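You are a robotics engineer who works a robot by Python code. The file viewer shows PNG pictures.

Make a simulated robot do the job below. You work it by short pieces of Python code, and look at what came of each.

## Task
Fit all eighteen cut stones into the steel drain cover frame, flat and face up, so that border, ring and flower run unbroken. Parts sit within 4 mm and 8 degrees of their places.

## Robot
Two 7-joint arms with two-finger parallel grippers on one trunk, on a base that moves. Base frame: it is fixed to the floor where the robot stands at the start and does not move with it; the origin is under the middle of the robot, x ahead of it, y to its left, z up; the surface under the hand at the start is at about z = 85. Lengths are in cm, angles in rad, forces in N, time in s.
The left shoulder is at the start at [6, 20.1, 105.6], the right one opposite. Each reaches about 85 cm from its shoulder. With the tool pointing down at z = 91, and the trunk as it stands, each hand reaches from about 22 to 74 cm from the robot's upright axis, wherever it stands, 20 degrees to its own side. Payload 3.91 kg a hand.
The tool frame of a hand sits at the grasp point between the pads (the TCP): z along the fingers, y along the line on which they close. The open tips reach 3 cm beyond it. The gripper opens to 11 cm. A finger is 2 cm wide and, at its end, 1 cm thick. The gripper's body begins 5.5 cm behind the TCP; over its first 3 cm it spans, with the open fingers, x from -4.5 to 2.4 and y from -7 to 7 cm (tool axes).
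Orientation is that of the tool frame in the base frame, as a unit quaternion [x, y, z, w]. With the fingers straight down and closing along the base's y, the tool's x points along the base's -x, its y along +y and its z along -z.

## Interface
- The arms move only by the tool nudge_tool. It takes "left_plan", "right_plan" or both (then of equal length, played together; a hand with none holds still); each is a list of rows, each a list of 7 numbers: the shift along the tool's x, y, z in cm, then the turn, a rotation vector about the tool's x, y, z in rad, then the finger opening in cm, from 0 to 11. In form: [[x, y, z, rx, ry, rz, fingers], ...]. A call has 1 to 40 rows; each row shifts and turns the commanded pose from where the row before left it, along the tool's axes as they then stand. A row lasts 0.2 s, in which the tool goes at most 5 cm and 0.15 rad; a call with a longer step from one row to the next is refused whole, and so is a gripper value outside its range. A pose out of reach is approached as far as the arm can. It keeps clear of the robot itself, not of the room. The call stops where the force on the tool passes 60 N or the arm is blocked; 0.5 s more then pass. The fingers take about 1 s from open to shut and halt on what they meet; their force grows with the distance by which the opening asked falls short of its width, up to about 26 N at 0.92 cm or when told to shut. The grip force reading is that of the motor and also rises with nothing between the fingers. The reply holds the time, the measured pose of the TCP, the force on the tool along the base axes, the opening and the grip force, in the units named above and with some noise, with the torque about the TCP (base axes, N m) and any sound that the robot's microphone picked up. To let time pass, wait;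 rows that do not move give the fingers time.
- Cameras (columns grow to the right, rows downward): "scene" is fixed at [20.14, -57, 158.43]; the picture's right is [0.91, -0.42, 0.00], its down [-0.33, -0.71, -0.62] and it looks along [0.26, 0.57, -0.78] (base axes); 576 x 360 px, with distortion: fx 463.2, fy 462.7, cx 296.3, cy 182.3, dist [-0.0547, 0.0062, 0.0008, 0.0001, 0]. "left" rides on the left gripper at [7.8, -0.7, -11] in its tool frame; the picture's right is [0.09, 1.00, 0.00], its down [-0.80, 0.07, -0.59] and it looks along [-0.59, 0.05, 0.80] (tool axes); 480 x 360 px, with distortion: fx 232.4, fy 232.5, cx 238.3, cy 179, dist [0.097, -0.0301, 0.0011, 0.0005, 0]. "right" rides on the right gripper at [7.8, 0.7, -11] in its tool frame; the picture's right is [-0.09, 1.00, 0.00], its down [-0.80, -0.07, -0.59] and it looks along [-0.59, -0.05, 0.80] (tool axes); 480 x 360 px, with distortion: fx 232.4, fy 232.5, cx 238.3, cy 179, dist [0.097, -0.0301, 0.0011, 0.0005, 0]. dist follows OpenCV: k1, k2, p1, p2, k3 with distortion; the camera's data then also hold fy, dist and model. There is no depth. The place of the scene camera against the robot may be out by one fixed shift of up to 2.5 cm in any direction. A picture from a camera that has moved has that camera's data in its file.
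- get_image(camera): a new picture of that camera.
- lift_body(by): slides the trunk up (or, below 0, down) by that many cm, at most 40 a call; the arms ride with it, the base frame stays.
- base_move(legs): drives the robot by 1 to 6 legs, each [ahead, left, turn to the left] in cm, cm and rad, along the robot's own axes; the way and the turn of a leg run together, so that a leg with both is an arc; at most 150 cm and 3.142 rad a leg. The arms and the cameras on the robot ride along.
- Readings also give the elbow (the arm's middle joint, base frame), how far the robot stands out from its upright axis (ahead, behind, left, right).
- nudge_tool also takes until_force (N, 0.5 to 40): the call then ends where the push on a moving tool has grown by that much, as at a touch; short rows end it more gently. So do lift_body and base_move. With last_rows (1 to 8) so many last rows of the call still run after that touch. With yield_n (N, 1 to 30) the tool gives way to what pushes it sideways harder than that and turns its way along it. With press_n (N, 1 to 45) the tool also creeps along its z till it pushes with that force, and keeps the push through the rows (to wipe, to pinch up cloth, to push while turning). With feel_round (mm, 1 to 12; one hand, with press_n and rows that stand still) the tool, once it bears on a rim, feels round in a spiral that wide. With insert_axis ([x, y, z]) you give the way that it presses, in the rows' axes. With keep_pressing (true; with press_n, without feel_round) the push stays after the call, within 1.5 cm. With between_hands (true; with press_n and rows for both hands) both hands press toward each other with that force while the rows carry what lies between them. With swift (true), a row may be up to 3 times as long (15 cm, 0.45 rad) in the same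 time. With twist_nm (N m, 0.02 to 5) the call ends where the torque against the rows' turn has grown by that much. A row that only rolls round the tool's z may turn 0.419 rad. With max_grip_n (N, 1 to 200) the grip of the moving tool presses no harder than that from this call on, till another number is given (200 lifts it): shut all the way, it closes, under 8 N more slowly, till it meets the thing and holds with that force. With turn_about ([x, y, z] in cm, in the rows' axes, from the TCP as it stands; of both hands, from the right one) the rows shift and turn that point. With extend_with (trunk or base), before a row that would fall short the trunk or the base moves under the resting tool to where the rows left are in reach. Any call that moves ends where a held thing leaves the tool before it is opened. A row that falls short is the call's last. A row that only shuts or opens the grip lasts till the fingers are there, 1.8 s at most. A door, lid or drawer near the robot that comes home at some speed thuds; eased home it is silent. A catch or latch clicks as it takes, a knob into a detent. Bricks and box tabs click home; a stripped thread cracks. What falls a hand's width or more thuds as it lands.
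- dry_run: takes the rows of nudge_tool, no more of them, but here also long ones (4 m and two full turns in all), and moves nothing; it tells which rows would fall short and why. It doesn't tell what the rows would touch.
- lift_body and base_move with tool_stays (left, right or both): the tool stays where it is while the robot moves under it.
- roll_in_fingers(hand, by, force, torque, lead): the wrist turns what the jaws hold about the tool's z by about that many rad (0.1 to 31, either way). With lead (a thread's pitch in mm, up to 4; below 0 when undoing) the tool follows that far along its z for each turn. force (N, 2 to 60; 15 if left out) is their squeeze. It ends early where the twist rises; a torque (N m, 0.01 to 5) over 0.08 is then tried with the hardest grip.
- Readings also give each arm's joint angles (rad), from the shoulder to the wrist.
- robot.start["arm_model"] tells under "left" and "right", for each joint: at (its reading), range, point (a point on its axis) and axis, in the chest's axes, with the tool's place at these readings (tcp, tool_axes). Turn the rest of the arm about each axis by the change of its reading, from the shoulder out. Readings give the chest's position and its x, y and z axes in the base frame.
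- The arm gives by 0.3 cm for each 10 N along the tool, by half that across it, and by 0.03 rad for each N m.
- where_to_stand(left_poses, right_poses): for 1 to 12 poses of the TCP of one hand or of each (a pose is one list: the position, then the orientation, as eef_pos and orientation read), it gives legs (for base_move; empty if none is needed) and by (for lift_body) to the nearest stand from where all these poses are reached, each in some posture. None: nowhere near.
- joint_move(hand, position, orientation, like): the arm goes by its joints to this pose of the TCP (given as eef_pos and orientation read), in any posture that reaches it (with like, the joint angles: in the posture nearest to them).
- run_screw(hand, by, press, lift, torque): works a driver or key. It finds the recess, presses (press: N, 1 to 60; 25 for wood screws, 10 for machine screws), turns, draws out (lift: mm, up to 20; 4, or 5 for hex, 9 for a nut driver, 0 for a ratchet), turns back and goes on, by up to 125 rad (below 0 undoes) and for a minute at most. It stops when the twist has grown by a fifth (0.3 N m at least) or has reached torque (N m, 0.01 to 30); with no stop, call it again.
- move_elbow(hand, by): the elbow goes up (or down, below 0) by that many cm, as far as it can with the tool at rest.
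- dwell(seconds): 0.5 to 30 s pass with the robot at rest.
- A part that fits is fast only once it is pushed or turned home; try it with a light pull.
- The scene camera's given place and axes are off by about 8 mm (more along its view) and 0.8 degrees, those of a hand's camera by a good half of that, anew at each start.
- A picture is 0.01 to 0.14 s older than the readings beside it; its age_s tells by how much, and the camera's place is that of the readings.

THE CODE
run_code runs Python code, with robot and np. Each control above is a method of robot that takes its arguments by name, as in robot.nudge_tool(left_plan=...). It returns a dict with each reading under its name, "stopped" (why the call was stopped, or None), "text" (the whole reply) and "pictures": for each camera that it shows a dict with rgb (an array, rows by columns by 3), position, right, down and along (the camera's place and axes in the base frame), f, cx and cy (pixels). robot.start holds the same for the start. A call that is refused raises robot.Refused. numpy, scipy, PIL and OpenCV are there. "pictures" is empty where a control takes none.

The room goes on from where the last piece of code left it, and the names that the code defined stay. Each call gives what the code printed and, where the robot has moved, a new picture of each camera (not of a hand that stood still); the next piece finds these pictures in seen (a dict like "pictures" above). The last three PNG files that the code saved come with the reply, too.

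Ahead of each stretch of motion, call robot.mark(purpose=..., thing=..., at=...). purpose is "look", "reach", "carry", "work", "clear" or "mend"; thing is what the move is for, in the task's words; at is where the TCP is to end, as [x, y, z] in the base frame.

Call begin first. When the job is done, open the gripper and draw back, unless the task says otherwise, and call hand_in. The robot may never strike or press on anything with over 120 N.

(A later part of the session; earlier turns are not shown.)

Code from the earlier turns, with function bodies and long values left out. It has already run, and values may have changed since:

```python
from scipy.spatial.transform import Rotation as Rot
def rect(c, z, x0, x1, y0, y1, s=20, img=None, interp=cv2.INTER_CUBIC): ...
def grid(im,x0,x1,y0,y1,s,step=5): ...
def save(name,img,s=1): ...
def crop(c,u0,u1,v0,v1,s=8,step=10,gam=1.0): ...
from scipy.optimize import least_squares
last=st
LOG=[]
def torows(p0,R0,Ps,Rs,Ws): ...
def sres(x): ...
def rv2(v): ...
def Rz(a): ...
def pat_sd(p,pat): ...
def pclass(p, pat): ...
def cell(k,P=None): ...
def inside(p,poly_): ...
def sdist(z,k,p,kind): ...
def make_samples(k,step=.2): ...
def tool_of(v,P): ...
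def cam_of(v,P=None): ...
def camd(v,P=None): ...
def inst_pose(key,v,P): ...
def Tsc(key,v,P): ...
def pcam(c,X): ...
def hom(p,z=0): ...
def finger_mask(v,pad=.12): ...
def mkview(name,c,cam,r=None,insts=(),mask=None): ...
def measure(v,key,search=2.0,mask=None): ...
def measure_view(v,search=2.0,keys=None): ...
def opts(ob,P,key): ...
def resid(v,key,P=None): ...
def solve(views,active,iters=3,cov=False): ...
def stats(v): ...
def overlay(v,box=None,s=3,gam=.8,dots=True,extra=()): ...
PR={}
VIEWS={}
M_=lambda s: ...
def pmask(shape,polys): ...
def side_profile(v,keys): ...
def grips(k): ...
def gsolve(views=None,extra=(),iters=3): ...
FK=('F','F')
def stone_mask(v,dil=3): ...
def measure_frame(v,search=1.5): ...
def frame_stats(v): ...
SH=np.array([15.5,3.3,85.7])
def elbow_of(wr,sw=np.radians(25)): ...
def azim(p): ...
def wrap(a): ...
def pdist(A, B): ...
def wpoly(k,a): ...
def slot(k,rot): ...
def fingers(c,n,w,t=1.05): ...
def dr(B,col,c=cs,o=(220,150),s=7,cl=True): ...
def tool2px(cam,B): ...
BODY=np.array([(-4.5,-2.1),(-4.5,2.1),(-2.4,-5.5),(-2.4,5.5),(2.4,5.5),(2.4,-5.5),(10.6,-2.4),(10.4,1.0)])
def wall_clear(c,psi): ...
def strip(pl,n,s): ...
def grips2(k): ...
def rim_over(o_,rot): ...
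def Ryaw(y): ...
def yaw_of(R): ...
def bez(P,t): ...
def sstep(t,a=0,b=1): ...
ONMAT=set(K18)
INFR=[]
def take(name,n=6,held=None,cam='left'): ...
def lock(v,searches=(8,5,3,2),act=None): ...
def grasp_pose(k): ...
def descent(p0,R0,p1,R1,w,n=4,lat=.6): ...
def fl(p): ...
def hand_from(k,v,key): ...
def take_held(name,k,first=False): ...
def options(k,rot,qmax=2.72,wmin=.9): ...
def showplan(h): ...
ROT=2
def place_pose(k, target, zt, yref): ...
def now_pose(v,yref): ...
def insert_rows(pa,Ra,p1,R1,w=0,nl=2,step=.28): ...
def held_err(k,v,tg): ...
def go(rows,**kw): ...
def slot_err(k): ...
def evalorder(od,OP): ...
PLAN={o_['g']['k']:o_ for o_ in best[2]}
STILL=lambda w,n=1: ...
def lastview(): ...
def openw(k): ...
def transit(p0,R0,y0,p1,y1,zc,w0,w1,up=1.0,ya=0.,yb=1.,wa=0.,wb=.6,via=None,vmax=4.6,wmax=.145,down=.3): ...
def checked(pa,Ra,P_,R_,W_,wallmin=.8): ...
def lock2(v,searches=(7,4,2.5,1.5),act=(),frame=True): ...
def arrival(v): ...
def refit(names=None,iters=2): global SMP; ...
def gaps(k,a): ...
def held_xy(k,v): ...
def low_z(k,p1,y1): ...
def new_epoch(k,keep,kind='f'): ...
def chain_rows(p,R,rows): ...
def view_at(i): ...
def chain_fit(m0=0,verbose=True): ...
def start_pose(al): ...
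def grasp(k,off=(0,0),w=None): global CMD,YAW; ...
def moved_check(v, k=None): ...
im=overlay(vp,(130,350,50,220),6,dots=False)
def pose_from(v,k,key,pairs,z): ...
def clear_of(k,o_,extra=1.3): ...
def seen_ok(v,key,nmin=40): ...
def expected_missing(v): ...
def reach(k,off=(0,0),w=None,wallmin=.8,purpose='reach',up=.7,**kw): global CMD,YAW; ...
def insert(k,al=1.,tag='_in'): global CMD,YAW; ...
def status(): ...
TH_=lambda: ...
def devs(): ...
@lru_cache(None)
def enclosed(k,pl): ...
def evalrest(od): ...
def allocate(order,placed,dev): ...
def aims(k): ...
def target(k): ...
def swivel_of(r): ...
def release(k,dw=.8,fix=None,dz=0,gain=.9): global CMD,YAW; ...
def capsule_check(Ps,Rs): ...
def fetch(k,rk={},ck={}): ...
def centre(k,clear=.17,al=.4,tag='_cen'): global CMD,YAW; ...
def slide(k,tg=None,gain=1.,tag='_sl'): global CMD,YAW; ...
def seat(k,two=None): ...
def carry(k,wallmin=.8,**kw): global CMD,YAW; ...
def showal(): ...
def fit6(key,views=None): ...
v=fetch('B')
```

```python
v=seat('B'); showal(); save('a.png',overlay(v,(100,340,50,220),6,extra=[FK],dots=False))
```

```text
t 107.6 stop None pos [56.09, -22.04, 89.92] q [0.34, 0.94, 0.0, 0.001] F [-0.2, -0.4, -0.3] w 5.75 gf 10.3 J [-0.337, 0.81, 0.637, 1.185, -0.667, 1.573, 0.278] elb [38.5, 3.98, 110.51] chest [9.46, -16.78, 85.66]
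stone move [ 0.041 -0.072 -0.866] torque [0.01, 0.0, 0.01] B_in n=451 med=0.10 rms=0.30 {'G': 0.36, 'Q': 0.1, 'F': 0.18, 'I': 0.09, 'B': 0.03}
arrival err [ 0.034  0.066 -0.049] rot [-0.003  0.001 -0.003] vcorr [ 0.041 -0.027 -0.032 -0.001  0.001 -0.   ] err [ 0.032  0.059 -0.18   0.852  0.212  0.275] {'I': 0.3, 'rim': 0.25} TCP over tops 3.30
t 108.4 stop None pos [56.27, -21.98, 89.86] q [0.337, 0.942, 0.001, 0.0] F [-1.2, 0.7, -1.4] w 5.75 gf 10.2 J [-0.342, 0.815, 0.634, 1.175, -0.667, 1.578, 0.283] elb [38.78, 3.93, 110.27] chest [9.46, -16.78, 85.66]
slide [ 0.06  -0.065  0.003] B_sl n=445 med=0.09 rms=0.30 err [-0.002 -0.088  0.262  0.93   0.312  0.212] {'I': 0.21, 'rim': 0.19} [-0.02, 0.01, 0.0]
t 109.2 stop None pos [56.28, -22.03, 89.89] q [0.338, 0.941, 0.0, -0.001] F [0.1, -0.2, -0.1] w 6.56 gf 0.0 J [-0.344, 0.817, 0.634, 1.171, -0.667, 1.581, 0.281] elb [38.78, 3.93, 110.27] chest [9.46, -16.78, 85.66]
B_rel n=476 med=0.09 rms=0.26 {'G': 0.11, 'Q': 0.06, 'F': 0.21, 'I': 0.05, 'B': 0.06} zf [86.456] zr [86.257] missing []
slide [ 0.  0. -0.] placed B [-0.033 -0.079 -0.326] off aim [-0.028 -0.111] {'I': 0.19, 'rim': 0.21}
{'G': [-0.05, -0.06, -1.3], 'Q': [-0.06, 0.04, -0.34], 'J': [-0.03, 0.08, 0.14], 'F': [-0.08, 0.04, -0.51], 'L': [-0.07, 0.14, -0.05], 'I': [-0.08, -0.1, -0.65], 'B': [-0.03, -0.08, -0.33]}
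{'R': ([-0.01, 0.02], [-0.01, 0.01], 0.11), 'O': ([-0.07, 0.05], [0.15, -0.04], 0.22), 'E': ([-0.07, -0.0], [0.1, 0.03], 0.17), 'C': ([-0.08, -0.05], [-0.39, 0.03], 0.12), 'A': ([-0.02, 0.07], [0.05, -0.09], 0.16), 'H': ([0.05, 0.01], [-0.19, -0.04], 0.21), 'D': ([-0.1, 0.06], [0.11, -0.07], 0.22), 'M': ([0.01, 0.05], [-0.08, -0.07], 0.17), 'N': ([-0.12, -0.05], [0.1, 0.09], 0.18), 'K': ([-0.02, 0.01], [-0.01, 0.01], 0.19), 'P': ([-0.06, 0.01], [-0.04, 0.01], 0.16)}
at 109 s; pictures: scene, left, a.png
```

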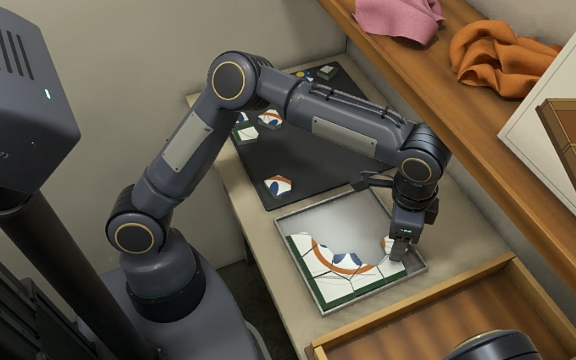

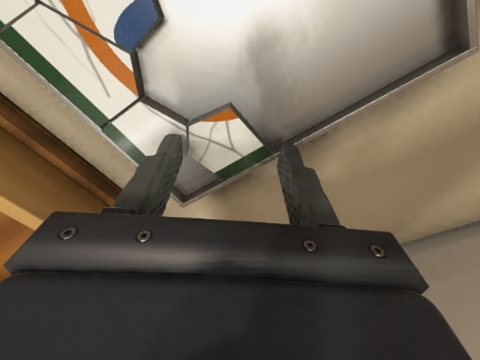

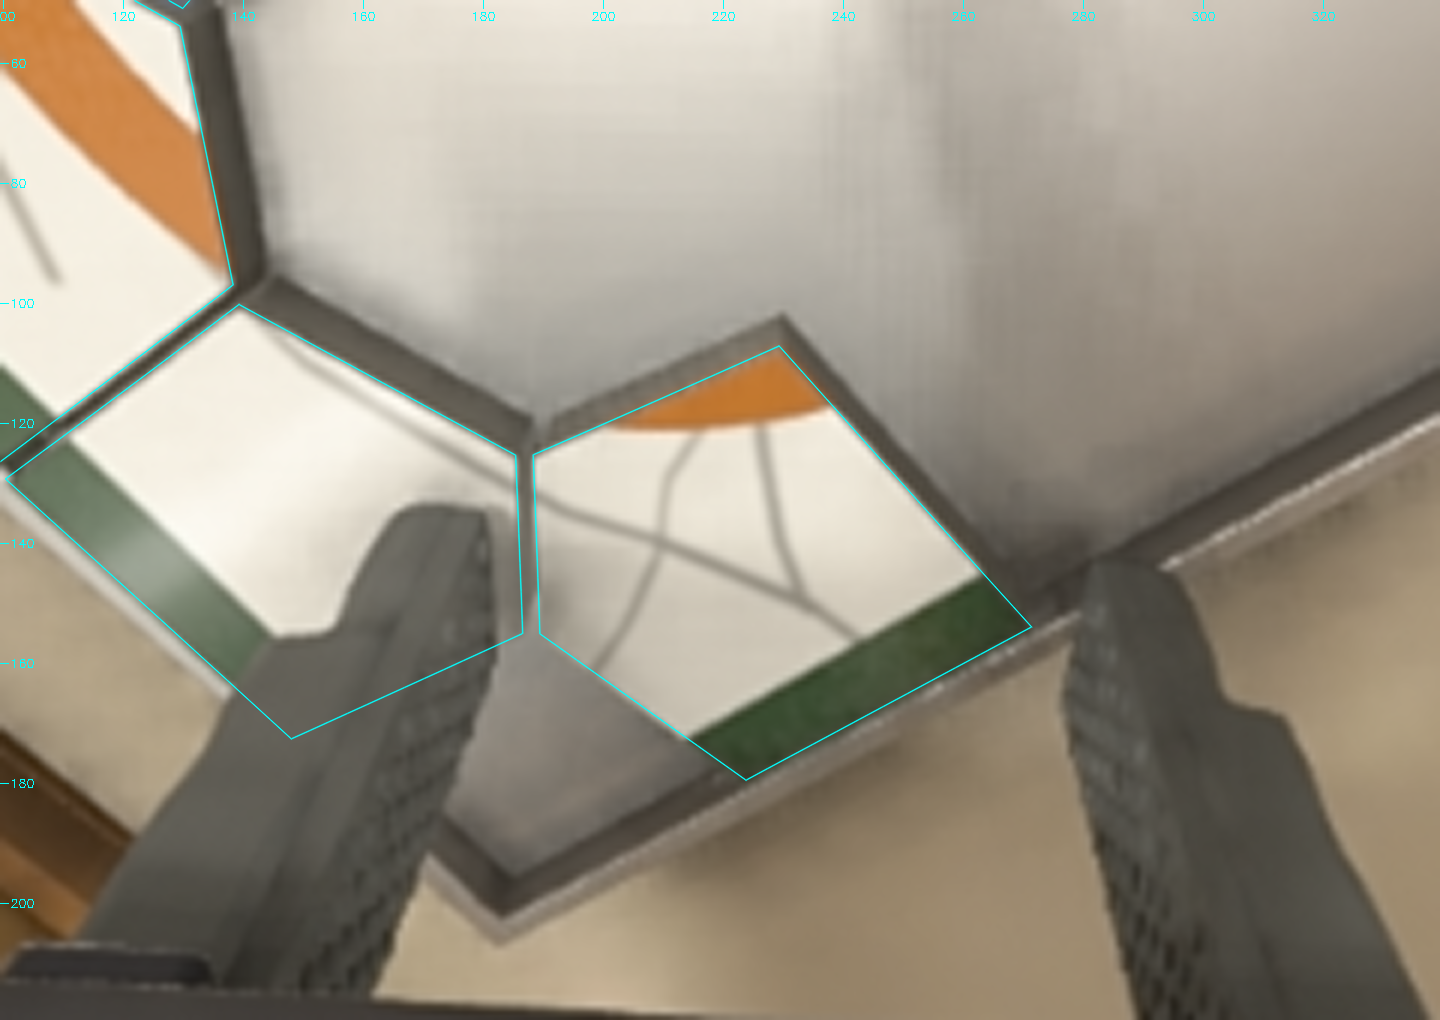

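```python
zt_=PR['zr'][0]-PR['fdim'][3]; print(zt_,gaps('G',PR[('f','G')]),PR['fdim'],PR['puz'][36:38],PR['he_left'],PR[('m','R')])
a=grid(rect(camd(VIEWS['I_pre']),zt_,40,75,22,42,30),40,75,22,42,30,2)
b=grid(rect(camd(VIEWS['Q_pre']),zt_,60,85,12,37,30),60,85,12,37,30,2)
save('a.png',(255*(a/255.)**.7)); save('b.png',(255*(b/255.)**.7))
```

```text
84.73299620546048 {'Q': 0.18, 'J': 0.22, 'F': 0.1, 'rim': 0.06} [10.075 10.432  1.008  1.524] [0.171 9.915] [ 0.347  0.503  0.008  0.001 -0.003 -0.001] [68.307 27.112  2.057]
at 109 s; pictures: a.png, b.png
```

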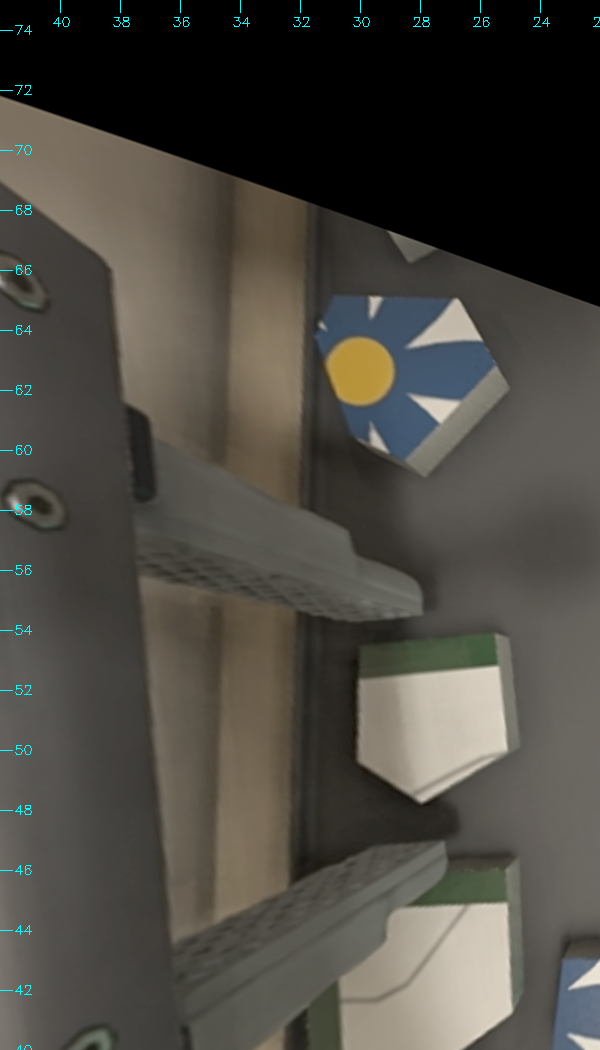

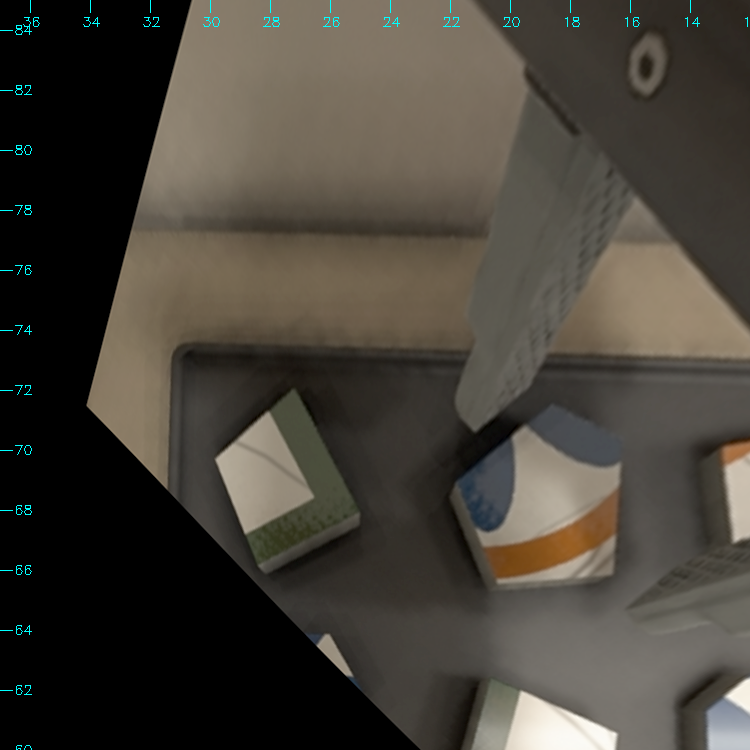

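```python
import inspect
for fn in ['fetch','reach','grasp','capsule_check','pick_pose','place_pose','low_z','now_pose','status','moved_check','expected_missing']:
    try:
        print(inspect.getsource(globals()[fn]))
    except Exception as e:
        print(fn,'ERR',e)
print(PLAN['R']); print(BODY.min(0),BODY.max(0))
```

```text
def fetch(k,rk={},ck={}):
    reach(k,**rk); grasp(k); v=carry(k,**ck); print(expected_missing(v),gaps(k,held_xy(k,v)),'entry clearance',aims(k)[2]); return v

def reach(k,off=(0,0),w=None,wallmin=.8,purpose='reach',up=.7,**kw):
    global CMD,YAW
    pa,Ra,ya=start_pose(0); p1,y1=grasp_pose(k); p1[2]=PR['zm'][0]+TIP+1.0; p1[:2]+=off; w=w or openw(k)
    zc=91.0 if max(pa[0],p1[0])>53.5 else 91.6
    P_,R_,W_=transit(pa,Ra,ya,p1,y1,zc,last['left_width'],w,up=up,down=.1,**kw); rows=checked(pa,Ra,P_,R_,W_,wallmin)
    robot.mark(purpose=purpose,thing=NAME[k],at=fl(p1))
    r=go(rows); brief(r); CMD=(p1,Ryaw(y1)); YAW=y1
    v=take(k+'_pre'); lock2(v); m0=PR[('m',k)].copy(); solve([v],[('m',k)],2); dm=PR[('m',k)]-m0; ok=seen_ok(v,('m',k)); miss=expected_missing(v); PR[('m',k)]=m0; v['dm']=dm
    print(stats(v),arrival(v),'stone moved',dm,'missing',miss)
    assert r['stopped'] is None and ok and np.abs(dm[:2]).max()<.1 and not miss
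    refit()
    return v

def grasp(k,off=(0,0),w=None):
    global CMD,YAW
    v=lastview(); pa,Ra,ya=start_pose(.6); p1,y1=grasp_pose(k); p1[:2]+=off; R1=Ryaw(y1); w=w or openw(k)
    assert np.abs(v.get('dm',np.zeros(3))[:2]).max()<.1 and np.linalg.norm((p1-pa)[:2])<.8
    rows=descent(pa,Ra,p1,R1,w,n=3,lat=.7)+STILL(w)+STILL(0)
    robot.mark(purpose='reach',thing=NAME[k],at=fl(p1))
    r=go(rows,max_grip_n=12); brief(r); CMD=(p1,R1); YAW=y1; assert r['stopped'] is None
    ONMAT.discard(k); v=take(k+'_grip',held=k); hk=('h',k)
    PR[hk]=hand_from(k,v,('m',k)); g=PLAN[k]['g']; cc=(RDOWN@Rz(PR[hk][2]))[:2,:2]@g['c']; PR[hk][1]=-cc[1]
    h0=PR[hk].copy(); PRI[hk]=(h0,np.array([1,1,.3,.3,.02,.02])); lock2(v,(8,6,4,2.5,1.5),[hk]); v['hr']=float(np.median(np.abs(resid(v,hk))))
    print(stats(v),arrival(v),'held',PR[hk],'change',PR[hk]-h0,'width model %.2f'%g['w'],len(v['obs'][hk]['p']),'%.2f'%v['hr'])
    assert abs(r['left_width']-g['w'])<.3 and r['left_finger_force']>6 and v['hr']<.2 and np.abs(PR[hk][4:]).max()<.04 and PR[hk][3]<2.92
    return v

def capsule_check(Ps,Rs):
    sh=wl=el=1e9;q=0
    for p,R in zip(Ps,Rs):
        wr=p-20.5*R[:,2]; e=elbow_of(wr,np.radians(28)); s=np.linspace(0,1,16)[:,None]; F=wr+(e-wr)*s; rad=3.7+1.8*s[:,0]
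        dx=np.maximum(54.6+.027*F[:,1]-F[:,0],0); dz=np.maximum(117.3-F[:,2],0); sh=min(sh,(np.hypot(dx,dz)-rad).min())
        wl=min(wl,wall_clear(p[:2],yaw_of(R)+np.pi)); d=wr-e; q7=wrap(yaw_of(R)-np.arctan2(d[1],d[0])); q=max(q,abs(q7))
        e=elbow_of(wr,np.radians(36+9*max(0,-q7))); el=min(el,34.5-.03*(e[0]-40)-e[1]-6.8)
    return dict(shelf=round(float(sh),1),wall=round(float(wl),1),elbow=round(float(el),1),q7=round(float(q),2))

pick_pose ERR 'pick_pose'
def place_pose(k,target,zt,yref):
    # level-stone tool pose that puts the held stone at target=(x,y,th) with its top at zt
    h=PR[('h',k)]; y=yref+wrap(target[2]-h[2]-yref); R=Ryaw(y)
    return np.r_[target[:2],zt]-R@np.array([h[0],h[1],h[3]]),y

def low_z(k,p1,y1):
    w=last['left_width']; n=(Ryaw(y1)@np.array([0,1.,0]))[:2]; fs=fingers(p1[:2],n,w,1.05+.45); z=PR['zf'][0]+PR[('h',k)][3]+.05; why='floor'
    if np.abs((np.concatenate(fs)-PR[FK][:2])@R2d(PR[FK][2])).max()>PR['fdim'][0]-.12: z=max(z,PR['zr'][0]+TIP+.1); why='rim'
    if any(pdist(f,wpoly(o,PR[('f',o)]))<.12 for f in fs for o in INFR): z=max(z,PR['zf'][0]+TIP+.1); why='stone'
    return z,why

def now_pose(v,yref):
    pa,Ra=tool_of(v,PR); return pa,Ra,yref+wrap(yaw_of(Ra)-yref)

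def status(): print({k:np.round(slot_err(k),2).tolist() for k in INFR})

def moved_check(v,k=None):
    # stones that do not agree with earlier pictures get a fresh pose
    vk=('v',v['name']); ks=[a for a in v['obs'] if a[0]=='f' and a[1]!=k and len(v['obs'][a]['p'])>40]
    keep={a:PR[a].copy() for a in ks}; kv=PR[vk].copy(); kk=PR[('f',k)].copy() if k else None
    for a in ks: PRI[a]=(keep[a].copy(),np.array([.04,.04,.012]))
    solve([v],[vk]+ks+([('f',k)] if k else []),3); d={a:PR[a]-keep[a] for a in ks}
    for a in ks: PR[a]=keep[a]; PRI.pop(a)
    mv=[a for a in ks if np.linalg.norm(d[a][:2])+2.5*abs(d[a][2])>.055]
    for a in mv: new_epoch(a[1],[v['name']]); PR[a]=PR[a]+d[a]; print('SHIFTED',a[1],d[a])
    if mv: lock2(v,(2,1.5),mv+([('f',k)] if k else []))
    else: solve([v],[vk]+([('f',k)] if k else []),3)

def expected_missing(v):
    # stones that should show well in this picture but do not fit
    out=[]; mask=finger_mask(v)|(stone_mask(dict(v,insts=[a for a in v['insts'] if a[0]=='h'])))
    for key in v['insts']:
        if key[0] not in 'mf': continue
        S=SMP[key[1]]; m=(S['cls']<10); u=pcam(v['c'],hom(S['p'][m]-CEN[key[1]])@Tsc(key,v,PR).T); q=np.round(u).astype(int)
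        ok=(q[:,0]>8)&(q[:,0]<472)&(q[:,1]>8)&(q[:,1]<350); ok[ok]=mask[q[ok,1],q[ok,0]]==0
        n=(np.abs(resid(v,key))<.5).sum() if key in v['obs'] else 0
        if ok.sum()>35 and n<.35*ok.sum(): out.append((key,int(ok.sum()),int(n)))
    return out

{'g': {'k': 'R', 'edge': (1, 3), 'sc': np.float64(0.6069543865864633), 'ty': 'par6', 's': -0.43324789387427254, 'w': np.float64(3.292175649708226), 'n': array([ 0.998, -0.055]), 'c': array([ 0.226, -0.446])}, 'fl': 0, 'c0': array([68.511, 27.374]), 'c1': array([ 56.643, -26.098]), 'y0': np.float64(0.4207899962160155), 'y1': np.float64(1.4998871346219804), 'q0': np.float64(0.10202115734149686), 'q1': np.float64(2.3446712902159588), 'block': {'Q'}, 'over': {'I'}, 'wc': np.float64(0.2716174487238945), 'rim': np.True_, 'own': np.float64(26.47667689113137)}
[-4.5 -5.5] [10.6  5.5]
at 109 s; pictures: none, as the robot has not moved
```

```python
def wall_clear(c,psi):
    X=np.array([np.cos(psi),np.sin(psi)]); Y=np.array([np.sin(psi),-np.cos(psi)]); q=c+BODY[:,:1]*X+BODY[:,1:]*Y
    return min((34.8-.03*(q[:,0]-40)-q[:,1]).min(),(76.7+.015*q[:,1]-q[:,0]).min())
print(BODY)
p1,y1=grasp_pose('R'); print(p1,y1,openw('R'))
n=(Ryaw(y1)@np.array([0,1.,0]))[:2]; print('closing axis',n)
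for o in [0,.4,.8,1.2]:
    c=p1[:2]-o*n*np.sign(n[1]); print(o,c,wall_clear(c,y1+np.pi))
for k in ONMAT: print(k,np.round(PR[('m',k)],2), np.round(np.linalg.norm(PR[('m',k)][:2]-PR[('m','R')][:2]),1))
```

```text
[[-4.5 -2.1]
 [-4.5  2.1]
 [-2.4 -5.5]
 [-2.4  5.5]
 [ 2.4  5.5]
 [ 2.4 -5.5]
 [10.6 -2.4]
 [10.4  1. ]]
[68.596 27.52  89.218] 0.43061711707438904 4.592175649708226
closing axis [-0.417  0.909]
0 [68.596 27.52 ] 0.42549033839674877
0.4 [68.763 27.157] 0.7839644858687436
0.8 [68.93  26.793] 1.1424386333407242
1.2 [69.097 26.43 ] 1.500912780812719
P [67.59 12.08  4.99] 15.1
C [41.86 15.61  3.09] 28.8
K [59.46 12.98 -0.13] 16.7
N [66.39 -1.14  4.96] 28.3
E [43.8  27.51 -3.09] 24.5
R [68.31 27.11  2.06] 0.0
A [42.39 -0.81 -1.39] 38.1
O [67.31  5.62 -1.58] 21.5
M [61.53 27.65 -1.26] 6.8
D [42.09 20.96  1.4 ] 26.9
H [48.82 17.54  1.7 ] 21.7
at 109 s; pictures: none, as the robot has not moved
```

```python
offR=-.7*n*np.sign(n[1]); wR=PLAN['R']['g']['w']+1.3+1.4
fs=fingers(p1[:2]+offR,n,wR,1.05+.45)
print(offR,wR,[round(pdist(f,wpoly('M',PR[('m','M')])),2) for f in fs],[round(pdist(f,wpoly('R',PR[('m','R')])),2) for f in fs])
v=reach('R',off=offR,w=wR)
overlay(v,None,2) if False else None
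```

```text
[ 0.292 -0.636] 5.992175649708226 [np.float64(5.57), np.float64(2.53)] [np.float64(2.05), np.float64(0.65)]
16 rows {'shelf': 1.0, 'wall': 1.1, 'elbow': 9.5, 'q7': 0.17} every row is in reach
Traceback (most recent call last):
  File "code70", line 4, in <module>
    v=reach('R',off=offR,w=wR)
  File "code51", line 7, in reach
    P_,R_,W_=transit(pa,Ra,ya,p1,y1,zc,last['left_width'],w,up=up,down=.1,**kw); rows=checked(pa,Ra,P_,R_,W_,wallmin)
                                                                                      ~~~~~~~^^^^^^^^^^^^^^^^^^^^^^^^
  File "code37", line 21, in checked
    assert ck['shelf']>1.0 and ck['wall']>wallmin and ck['elbow']>1.5 and ck['q7']<2.85 and dr_=='every row is in reach' and len(rows)<=40
           ^^^^^^^^^^^^^^^^^^^^^^^^^^^^^^^^^^^^^^^^^^^^^^^^^^^^^^^^^^^^^^^^^^^^^^^^^^^^^^^^^^^^^^^^^^^^^^^^^^^^^^^^^^^^^^^^^^^^^^^^^^^^^^^
AssertionError
at 109 s; pictures: scene
```

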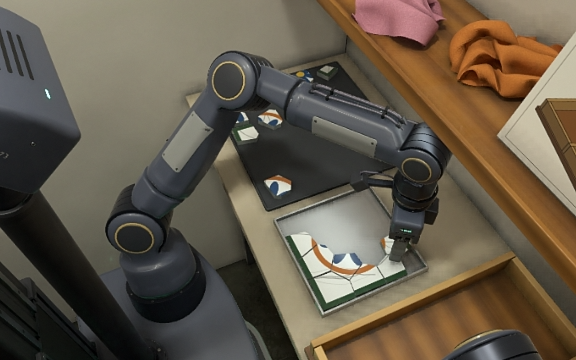

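```python
def real_clear(r):
    p=np.array(r['left_eef_pos']); R=Rot.from_quat(r['left_orientation']).as_matrix(); e=np.array(r['left_elbow']); wr=p-20.5*R[:,2]
    s=np.linspace(0,1,40)[:,None]; F=wr+(e-wr)*s; rad=3.7+1.8*s[:,0]
    dx=np.maximum(54.6+.027*F[:,1]-F[:,0],0); dz=np.maximum(117.3-F[:,2],0); return (np.hypot(dx,dz)-rad).min(),e,elbow_of(wr,np.radians(28))
print([k for k in LOG[-1].keys()])
```

```text
['stopped', 'text', 'time_s', 'left_eef_pos', 'left_orientation', 'left_wrist_force', 'left_mean force', 'left_torque', 'left_width', 'left_finger_force', 'left_joint angles', 'left_elbow', 'right_eef_pos', 'right_orientation', 'right_wrist_force', 'right_mean force', 'right_torque', 'right_width', 'right_finger_force', 'right_joint angles', 'right_elbow', "left joints allow a turn about the tool's z of", 'trunk travel left (down, up)', 'robot x, y, heading', 'stands out', 'chest position', 'chest axes']
at 109 s; pictures: none, as the robot has not moved
```

```python
for i,r in enumerate(LOG):
    if 'left_eef_pos' in r and r['left_eef_pos'][0]>57:
        c,e,em=real_clear(r); print(i,np.round(r['left_eef_pos'],1),'clear %.1f'%c,e,np.round(em,1), np.round(r['chest position'],1))
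print(SH)
for z in [89.2,90.3,90.6,91.0]:
    print(z,[capsule_check([np.array([x,y,z])],[Ryaw(.43)])['shelf'] for x,y in [(68.9,26.9),(66,18),(63,5),(60,-10)]])
```

```text
9 [67.3 18.9 90.6] clear 2.5 [ 36.17  17.95 107.93] [ 36.4  15.8 109.2] [  9.6 -16.7  85.6]
10 [67.4 19.1 89.2] clear 3.9 [ 36.27  18.1  107.84] [ 36.4  16.2 108.9] [  9.6 -16.7  85.5]
15 [58.2  0.9 90.7] clear 1.8 [ 30.21  14.95 113.66] [ 29.4  12.4 115.2] [  9.5 -16.7  85.7]
16 [58.5  0.8 89.2] clear 3.0 [ 31.05  15.07 113.53] [ 30.   12.4 114.8] [  9.5 -16.7  85.7]
17 [57.1  5.  90.6] clear 2.1 [ 28.89  17.86 113.36] [ 27.6  13.8 115.4] [  9.6 -16.7  85.6]
18 [57.   4.8 89.4] clear 3.2 [ 28.77  18.27 112.81] [ 27.6  14.  115.4] [  9.6 -16.7  85.6]
28 [60.  20.9 90.9] clear 1.9 [ 28.59  20.82 111.44] [ 29.   17.6 113.2] [  9.6 -16.6  85.6]
29 [59.9 20.6 89.4] clear 3.1 [ 28.51  20.53 111.51] [ 29.   17.8 113.1] [  9.6 -16.6  85.6]
[15.5  3.3 85.7]
89.2 [3.9, 3.1, 2.4, 2.5]
90.3 [2.8, 2.4, 1.7, 1.7]
90.6 [2.5, 2.1, 1.4, 1.5]
91.0 [2.1, 1.9, 1.1, 1.2]
at 109 s; pictures: none, as the robot has not moved
```

```python
def checked(pa,Ra,P_,R_,W_,wallmin=.8):
    ck=capsule_check(P_,R_); rows=torows(pa,Ra,P_,R_,W_); rows+=STILL(rows[-1][6]); dr_=robot.dry_run(left_plan=rows)['text']
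    print(len(rows),'rows',ck,dr_)
    assert ck['shelf']>.8 and ck['wall']>wallmin and ck['elbow']>1.5 and ck['q7']<2.85 and dr_=='every row is in reach' and len(rows)<=40
    return rows
v=reach('R',off=offR,w=wR)
print(real_clear(last)[0])
```

```text
16 rows {'shelf': 1.0, 'wall': 1.1, 'elbow': 9.5, 'q7': 0.17} every row is in reach
t 113.6 stop None pos [68.84, 27.03, 90.8] q [-0.213, 0.977, 0.0, -0.002] F [0.4, -0.5, 0.1] w 6.07 gf 0.0 J [0.307, 0.866, 0.328, 0.38, -0.618, 1.831, 0.138] elb [39.87, 18.34, 103.56] chest [9.56, -16.76, 85.56]
R_pre n=142 med=0.12 rms=0.28 arrival err [0.034 0.125 0.071] rot [-0.001  0.001 -0.001] vcorr [ 0.036  0.072  0.101  0.003 -0.002  0.001] stone moved [-0.002 -0.004 -0.002] missing []
2.300164016073583
at 114 s; pictures: scene, left
```

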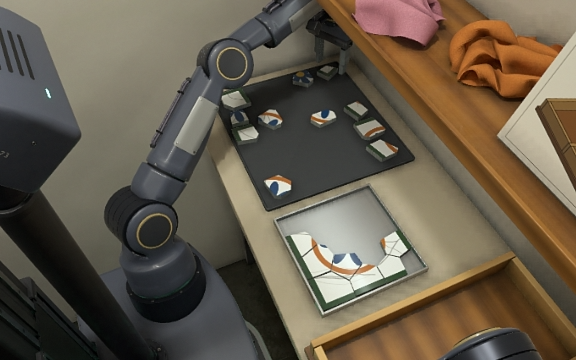

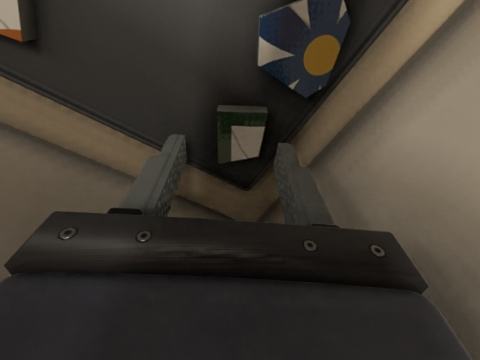

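```python
v=grasp('R',off=offR,w=wR)
```

```text
t 116.8 stop None pos [68.85, 26.97, 89.28] q [-0.213, 0.977, 0.0, -0.001] F [-0.2, 0.9, -0.1] w 3.23 gf 12.6 J [0.335, 0.836, 0.332, 0.494, -0.602, 1.756, 0.171] elb [39.09, 19.11, 104.27] chest [9.56, -16.76, 85.56]
R_grip n=121 med=0.10 rms=0.31 arrival err [-0.034  0.016 -0.062] rot [-0.001 -0.    -0.002] vcorr [ 0.12   0.029  0.072  0.    -0.    -0.   ] held [ 0.287 -0.171  1.675  2.609  0.009  0.   ] change [0.001 0.079 0.048 0.033 0.009 0.   ] width model 3.29 31 0.05
at 117 s; pictures: scene, left
```

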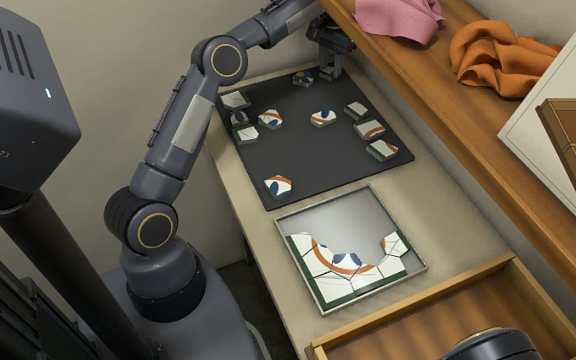

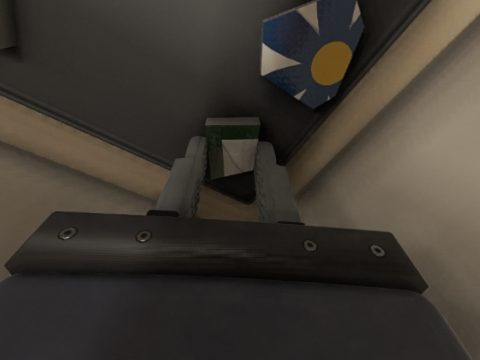

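```python
v=carry('R'); print(expected_missing(v),gaps('R',held_xy('R',v)),'entry clearance',aims('R')[2])
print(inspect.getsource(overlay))
```

```text
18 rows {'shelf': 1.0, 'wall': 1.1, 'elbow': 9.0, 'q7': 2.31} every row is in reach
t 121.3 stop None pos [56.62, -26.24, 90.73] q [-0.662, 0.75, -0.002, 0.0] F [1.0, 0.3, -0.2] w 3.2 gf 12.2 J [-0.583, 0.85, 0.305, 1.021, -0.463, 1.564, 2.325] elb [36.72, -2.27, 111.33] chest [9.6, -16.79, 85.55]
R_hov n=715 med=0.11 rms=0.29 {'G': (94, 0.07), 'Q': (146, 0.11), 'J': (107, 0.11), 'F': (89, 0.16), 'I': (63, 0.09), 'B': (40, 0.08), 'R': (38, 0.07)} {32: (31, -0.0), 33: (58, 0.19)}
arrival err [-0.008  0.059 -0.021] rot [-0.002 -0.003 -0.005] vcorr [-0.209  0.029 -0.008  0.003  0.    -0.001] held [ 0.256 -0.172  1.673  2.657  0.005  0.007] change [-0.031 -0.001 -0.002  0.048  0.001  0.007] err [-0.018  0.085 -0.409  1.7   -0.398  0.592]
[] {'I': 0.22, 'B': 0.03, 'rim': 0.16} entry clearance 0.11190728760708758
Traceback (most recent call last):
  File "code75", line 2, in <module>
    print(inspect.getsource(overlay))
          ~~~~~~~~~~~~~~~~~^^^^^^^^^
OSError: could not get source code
at 121 s; pictures: scene, left
```

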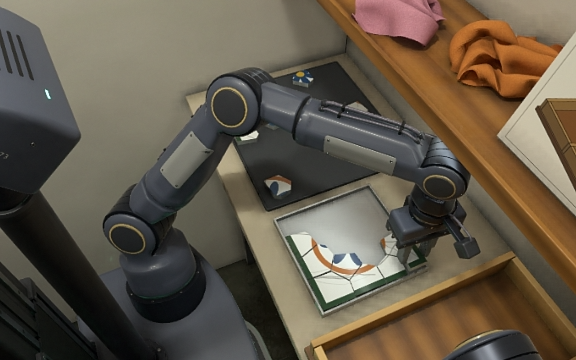

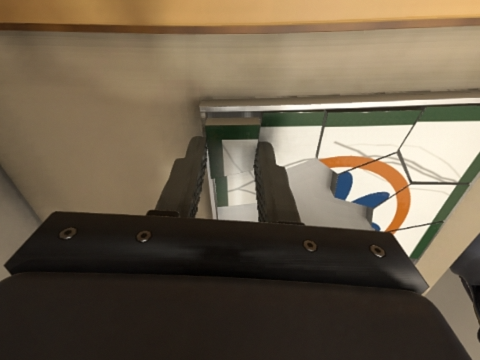

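```python
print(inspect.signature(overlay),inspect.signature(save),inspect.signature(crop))
im=overlay(lastview(),(170,80,330,230),5,True,extra=[FK]); 
try:
    save(im,'ov.png')
except Exception as e:
    print(e, type(im))
print(aims('R'),slot('R',ROT))
```

```text
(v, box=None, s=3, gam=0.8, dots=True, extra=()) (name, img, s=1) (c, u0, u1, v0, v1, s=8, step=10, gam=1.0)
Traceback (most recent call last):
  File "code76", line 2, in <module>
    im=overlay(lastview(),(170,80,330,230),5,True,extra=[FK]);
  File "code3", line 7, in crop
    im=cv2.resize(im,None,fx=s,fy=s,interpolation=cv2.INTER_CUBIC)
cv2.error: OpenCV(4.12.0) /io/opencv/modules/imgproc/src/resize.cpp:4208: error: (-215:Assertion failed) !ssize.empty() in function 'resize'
at 121 s; pictures: none, as the robot has not moved
```

```python
im=overlay(lastview(),(170,330,80,230),6,extra=[FK]); save('ov.png',im) if im is not None else None
print(aims('R'),slot('R',ROT))
```

```text
(array([ 56.904, -26.576,   3.126]), array([ 56.916, -26.589,   3.126]), np.float64(0.11190728760708758)) [ 56.886 -26.557   3.126]
at 121 s; pictures: ov.png
```

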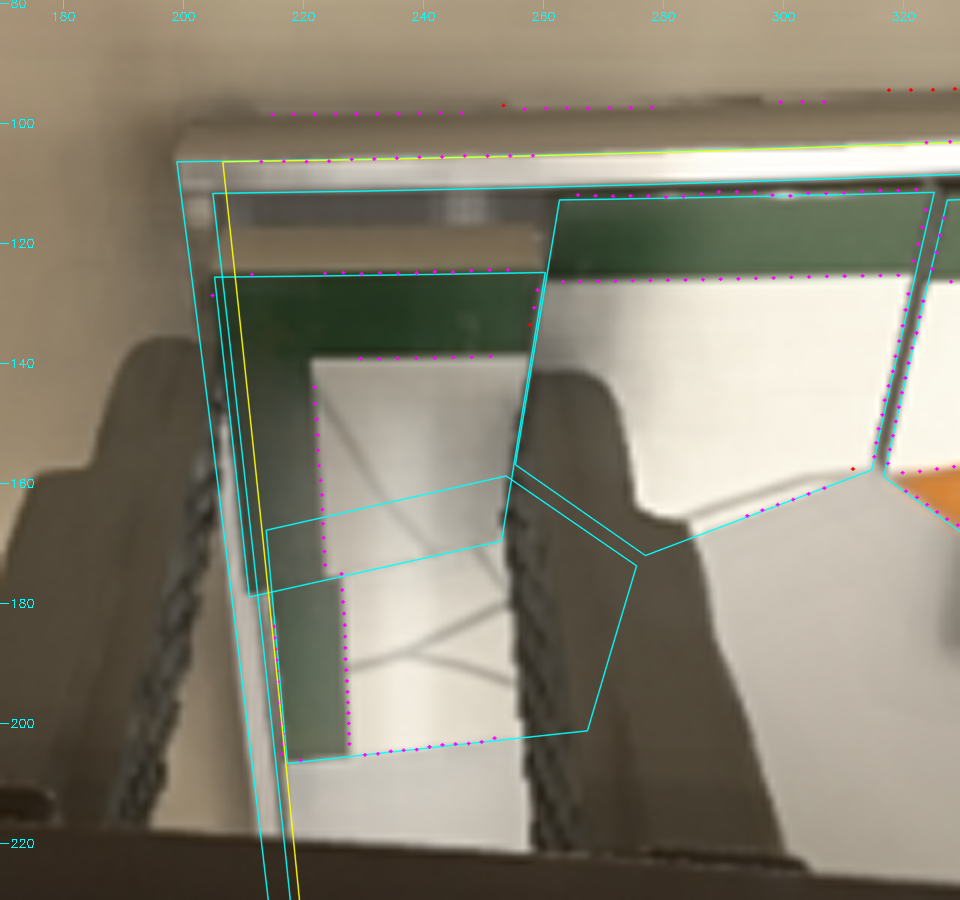

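```python
def seat(k,two=None):
    v=lastview(); e=held_err(k,v,target(k)); assert seen_ok(v,('h',k),25) and not expected_missing(v) and np.abs(e[4:]).max()<1.5
    if two is None: two=aims(k)[2]<.185 or np.linalg.norm(e[:2])>.2
    if two: centre(k)
    v=insert(k,.85 if two else .4)
    F=last['left_wrist_force']; T=last['left_torque']
    assert v['stop'] is None and v['hr']<.22 and F[2]<1.8 and np.hypot(T[0],T[1])<.09,'contact?'
    e=held_err(k,v,aims(k)[0])
    if np.linalg.norm(e[:2])>.1 or abs(e[2])>1.5: slide(k,gain=.8)
    v=release(k,fix=False); status(); return v
v=centre('R')
```

```text
t 121.9 stop None pos [56.75, -26.33, 90.55] q [-0.665, 0.747, -0.002, -0.001] F [0.0, 0.5, -0.4] w 3.2 gf 12.5 J [-0.583, 0.853, 0.302, 1.023, -0.463, 1.56, 2.335] elb [36.6, -1.99, 111.34] chest [9.6, -16.79, 85.55]
centre [ 0.018 -0.063 -0.217] R_cen n=678 med=0.11 rms=0.30 arrival err [ 0.029  0.029 -0.042] rot [-0.001 -0.001  0.002] vcorr [-0.056  0.022 -0.01   0.003 -0.002 -0.001] err [ 0.032  0.028  0.127  1.453 -0.306  0.486] {'I': 0.27, 'B': 0.08, 'rim': 0.12}
at 122 s; pictures: scene
```

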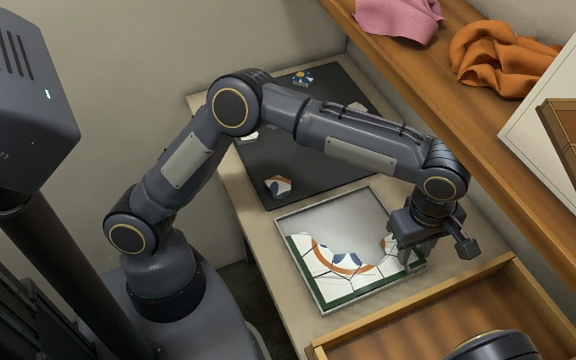

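```python
v=insert('R',.85)
print(last['left_wrist_force'],last['left_torque'])
im=overlay(lastview(),(170,330,80,230),5,extra=[FK]); save('ov.png',im)
```

```text
t 123.0 stop None pos [56.6, -26.29, 89.98] q [-0.665, 0.747, -0.002, -0.001] F [-0.4, -0.1, -0.4] w 3.2 gf 12.9 J [-0.581, 0.855, 0.3, 1.037, -0.463, 1.545, 2.337] elb [36.56, -1.94, 111.44] chest [9.6, -16.79, 85.55]
stone move [-0.025 -0.023 -0.562] torque [0.03, 0.0, -0.01] R_in n=649 med=0.11 rms=0.33 {'G': 0.11, 'Q': 0.1, 'J': 0.12, 'F': 0.39, 'I': 0.08, 'B': 0.08, 'R': 0.06}
arrival err [-0.019 -0.031  0.052] rot [-0.002 -0.001  0.002] vcorr [ 0.024 -0.046 -0.092  0.002 -0.    -0.001] err [-0.017 -0.036  0.094  0.95  -0.284  0.559] {'I': 0.23, 'B': 0.13, 'rim': 0.12} TCP over tops 3.40
[-0.4, -0.1, -0.4] [0.03, 0.0, -0.01]
at 123 s; pictures: scene, left, ov.png
```

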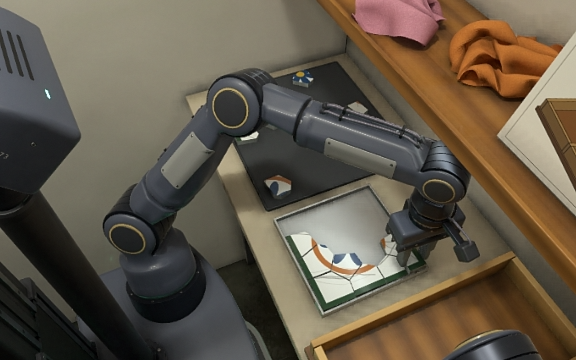

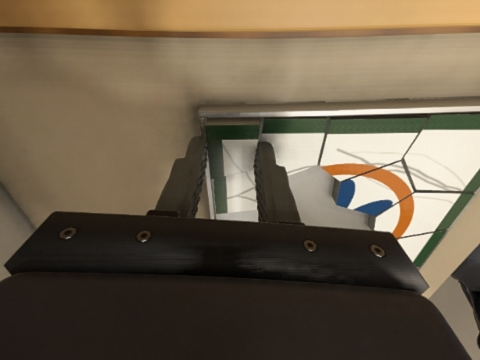

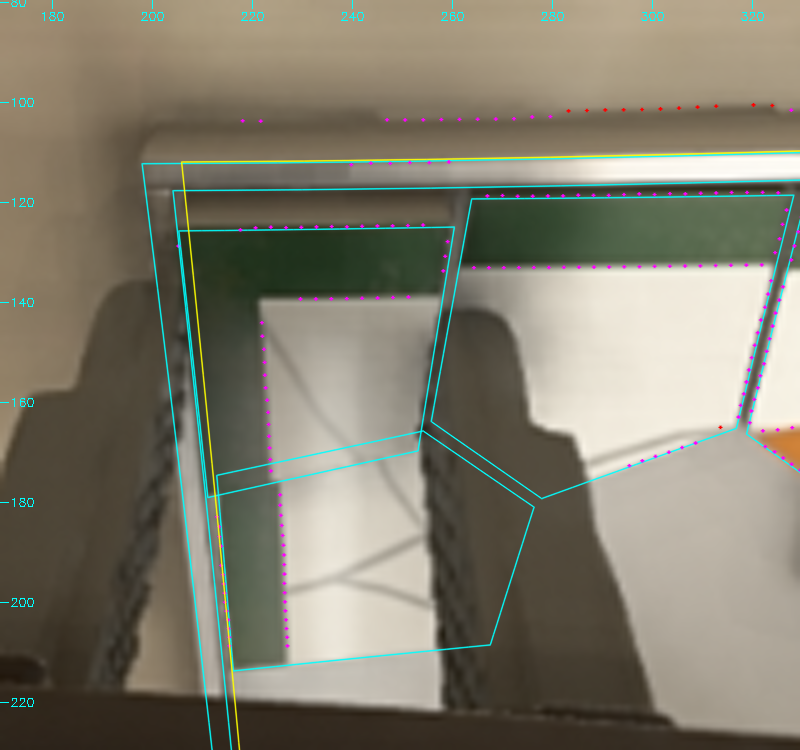

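```python
v=release('R',fix=False); status(); print(fit6(('f','R')))
im=overlay(lastview(),(170,330,80,230),5,extra=[FK]); save('ov.png',im)
```

```text
t 124.0 stop None pos [56.69, -26.4, 89.92] q [-0.665, 0.747, -0.001, -0.001] F [-0.9, -0.2, 0.1] w 4.02 gf 0.0 J [-0.583, 0.857, 0.3, 1.037, -0.463, 1.545, 2.339] elb [36.46, -2.09, 111.21] chest [9.6, -16.79, 85.55]
R_rel n=669 med=0.10 rms=0.30 {'G': 0.08, 'Q': 0.11, 'J': 0.12, 'F': 0.25, 'I': 0.06, 'B': 0.06, 'R': 0.08} zf [86.472] zr [86.264] missing []
slide [ 0.  0. -0.] placed R [ 0.041 -0.1   -0.336] off aim [ 0.026 -0.078] {'I': 0.27, 'B': 0.18, 'rim': 0.08}
{'G': [-0.06, -0.06, -1.32], 'Q': [-0.07, 0.04, -0.36], 'J': [-0.04, 0.08, 0.18], 'F': [-0.09, 0.04, -0.52], 'L': [-0.08, 0.15, -0.06], 'I': [-0.08, -0.1, -0.58], 'B': [-0.03, -0.09, -0.48], 'R': [0.04, -0.1, -0.34]}
(array([ 0.008,  0.082, -0.153]), array([-0.03,  0.88, -0.07]), 0.3, 0.19, 1)
at 124 s; pictures: scene, left, ov.png
```

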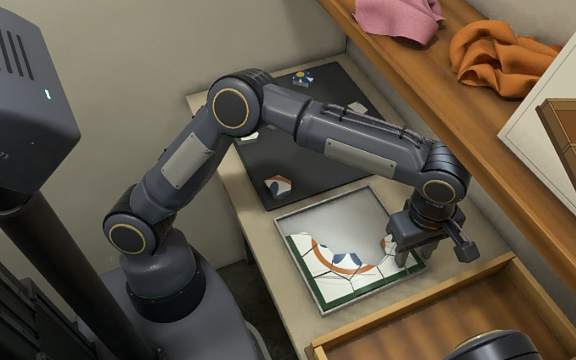

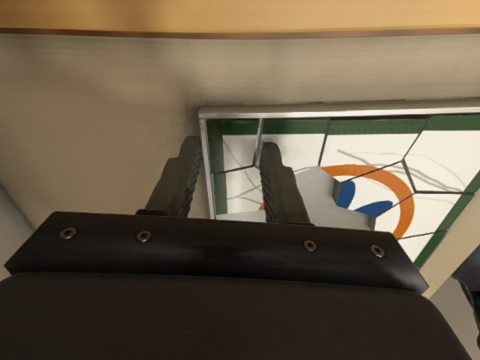

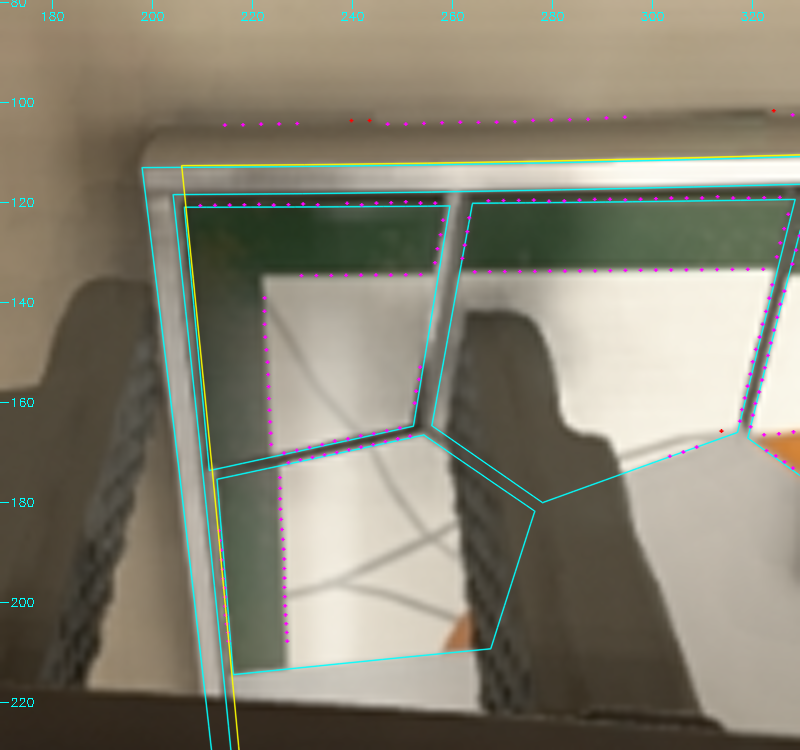

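```python
v=fetch('O')
```

```text
13 rows {'shelf': 1.1, 'wall': 3.9, 'elbow': 14.6, 'q7': 2.32} every row is in reach
t 127.3 stop None pos [67.15, 6.12, 90.84] q [0.728, -0.686, -0.001, 0.001] F [-0.1, 0.4, -0.1] w 6.63 gf 0.1 J [-0.042, 0.675, 0.173, 0.941, -0.452, 1.599, 1.812] elb [36.6, 11.65, 110.8] chest [9.53, -16.66, 85.54]
O_pre n=266 med=0.09 rms=0.15 arrival err [ 0.067 -0.051  0.072] rot [0.001 0.004 0.002] vcorr [-0.015 -0.059 -0.089  0.001  0.001  0.003] stone moved [-0.003  0.001  0.001] missing []
t 129.5 stop None pos [67.19, 6.08, 89.26] q [0.728, -0.685, 0.001, 0.001] F [1.2, 1.2, 2.5] w 5.21 gf 9.8 J [-0.031, 0.674, 0.169, 0.993, -0.449, 1.545, 1.82] elb [36.29, 12.04, 110.79] chest [9.52, -16.66, 85.54]
O_grip n=220 med=0.09 rms=0.14 arrival err [ 0.052 -0.08   0.025] rot [-0.002 -0.001  0.003] vcorr [-0.029  0.044  0.066  0.002  0.    -0.   ] held [ 0.446 -0.009  3.073  2.758  0.002 -0.004] change [ 0.034  0.005  0.001  0.087  0.002 -0.004] width model 5.29 128 0.08
17 rows {'shelf': 0.9, 'wall': 3.9, 'elbow': 14.2, 'q7': 1.81} every row is in reach
t 133.6 stop None pos [56.26, -17.41, 90.86] q [-0.027, 1.0, -0.002, -0.002] F [-0.3, 0.6, -0.8] w 5.21 gf 10.4 J [-0.288, 0.698, 0.56, 1.257, -0.59, 1.552, 0.929] elb [36.15, 6.46, 112.01] chest [9.52, -16.7, 85.53]
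O_hov n=485 med=0.08 rms=0.21 {'F': (93, 0.11), 'I': (94, 0.07), 'B': (60, 0.06), 'R': (88, 0.09), 'O': (123, 0.07)} {0: (5, -0.0), 1: (5, -0.62), 10: (44, -0.01), 11: (38, -0.18), 30: (1, -0.21)}
arrival err [ 0.004 -0.062  0.002] rot [-0.003  0.005  0.002] vcorr [-0.017  0.017 -0.044  0.001  0.001 -0.   ] held [ 0.425 -0.004  3.073  2.792  0.001 -0.006] change [-0.021  0.004  0.001  0.034 -0.    -0.004] err [ 0.01  -0.061  0.178  1.744 -0.079  0.19 ]
[] {'B': 0.14, 'rim': 0.25} entry clearance 0.22138800153938276
at 134 s; pictures: scene, left
```

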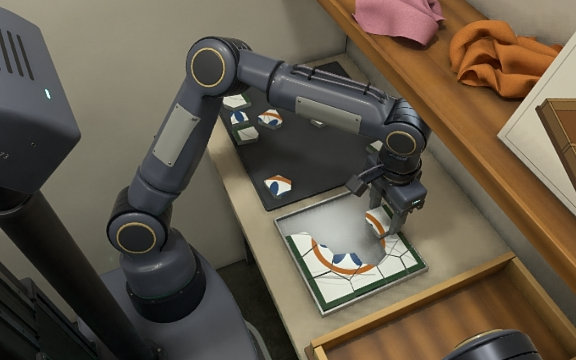

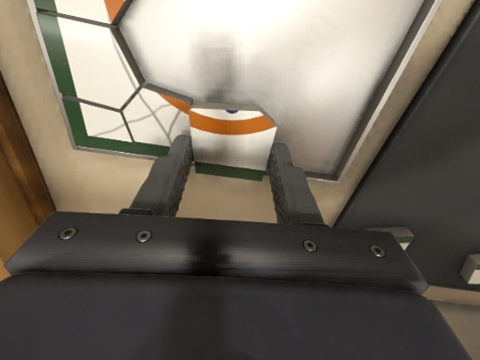

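```python
v=seat('O'); print(fit6(('f','O')))
```

```text
t 135.0 stop None pos [56.23, -17.4, 89.94] q [-0.027, 1.0, -0.002, -0.002] F [-0.5, 0.6, -0.9] w 5.21 gf 10.7 J [-0.281, 0.702, 0.555, 1.283, -0.592, 1.524, 0.934] elb [36.26, 6.83, 111.85] chest [9.52, -16.7, 85.53]
stone move [-0.021  0.017 -0.974] torque [0.01, 0.01, 0.0] O_in n=486 med=0.08 rms=0.24 {'F': 0.1, 'I': 0.06, 'B': 0.07, 'R': 0.11, 'O': 0.08}
arrival err [-0.016 -0.005 -0.018] rot [-0.003  0.005  0.003] vcorr [ 0.003 -0.099 -0.182  0.     0.001 -0.   ] err [-0.03  -0.013  0.174  0.751 -0.06   0.171] {'B': 0.2, 'rim': 0.29} TCP over tops 3.33
t 135.6 stop None pos [56.49, -17.41, 89.75] q [-0.027, 1.0, -0.002, -0.002] F [0.4, 0.7, -0.9] w 5.21 gf 10.0 J [-0.279, 0.705, 0.555, 1.278, -0.593, 1.524, 0.93] elb [36.56, 6.94, 111.87] chest [9.52, -16.7, 85.53]
slide [ 0.181 -0.023 -0.003] O_sl n=477 med=0.09 rms=0.22 err [ 0.013  0.022  0.182  0.709 -0.065  0.22 ] {'B': 0.17, 'rim': 0.1} [-0.01, 0.01, 0.03]
t 136.4 stop None pos [56.49, -17.45, 89.78] q [-0.024, 1.0, 0.002, 0.0] F [-0.4, 0.4, 0.1] w 6.02 gf 0.0 J [-0.286, 0.707, 0.553, 1.274, -0.6, 1.529, 0.925] elb [36.5, 6.51, 112.12] chest [9.52, -16.7, 85.53]
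O_rel n=510 med=0.08 rms=0.21 {'F': 0.14, 'I': 0.08, 'B': 0.07, 'R': 0.08, 'O': 0.06} zf [86.486] zr [86.276] missing []
slide [-0. -0. -0.] placed O [ 0.068 -0.05  -0.436] off aim [-0.006  0.007] {'B': 0.19, 'rim': 0.11}
{'G': [-0.06, -0.06, -1.32], 'Q': [-0.07, 0.04, -0.35], 'J': [-0.04, 0.08, 0.18], 'F': [-0.09, 0.03, -0.52], 'L': [-0.09, 0.14, -0.06], 'I': [-0.08, -0.11, -0.64], 'B': [-0.04, -0.09, -0.4], 'R': [0.04, -0.1, -0.2], 'O': [0.07, -0.05, -0.44]}
(array([ 0.005,  0.001, -0.011]), array([ 0.03,  0.07, -0.04]), 0.28, 0.28, 1)
at 136 s; pictures: scene, left
```

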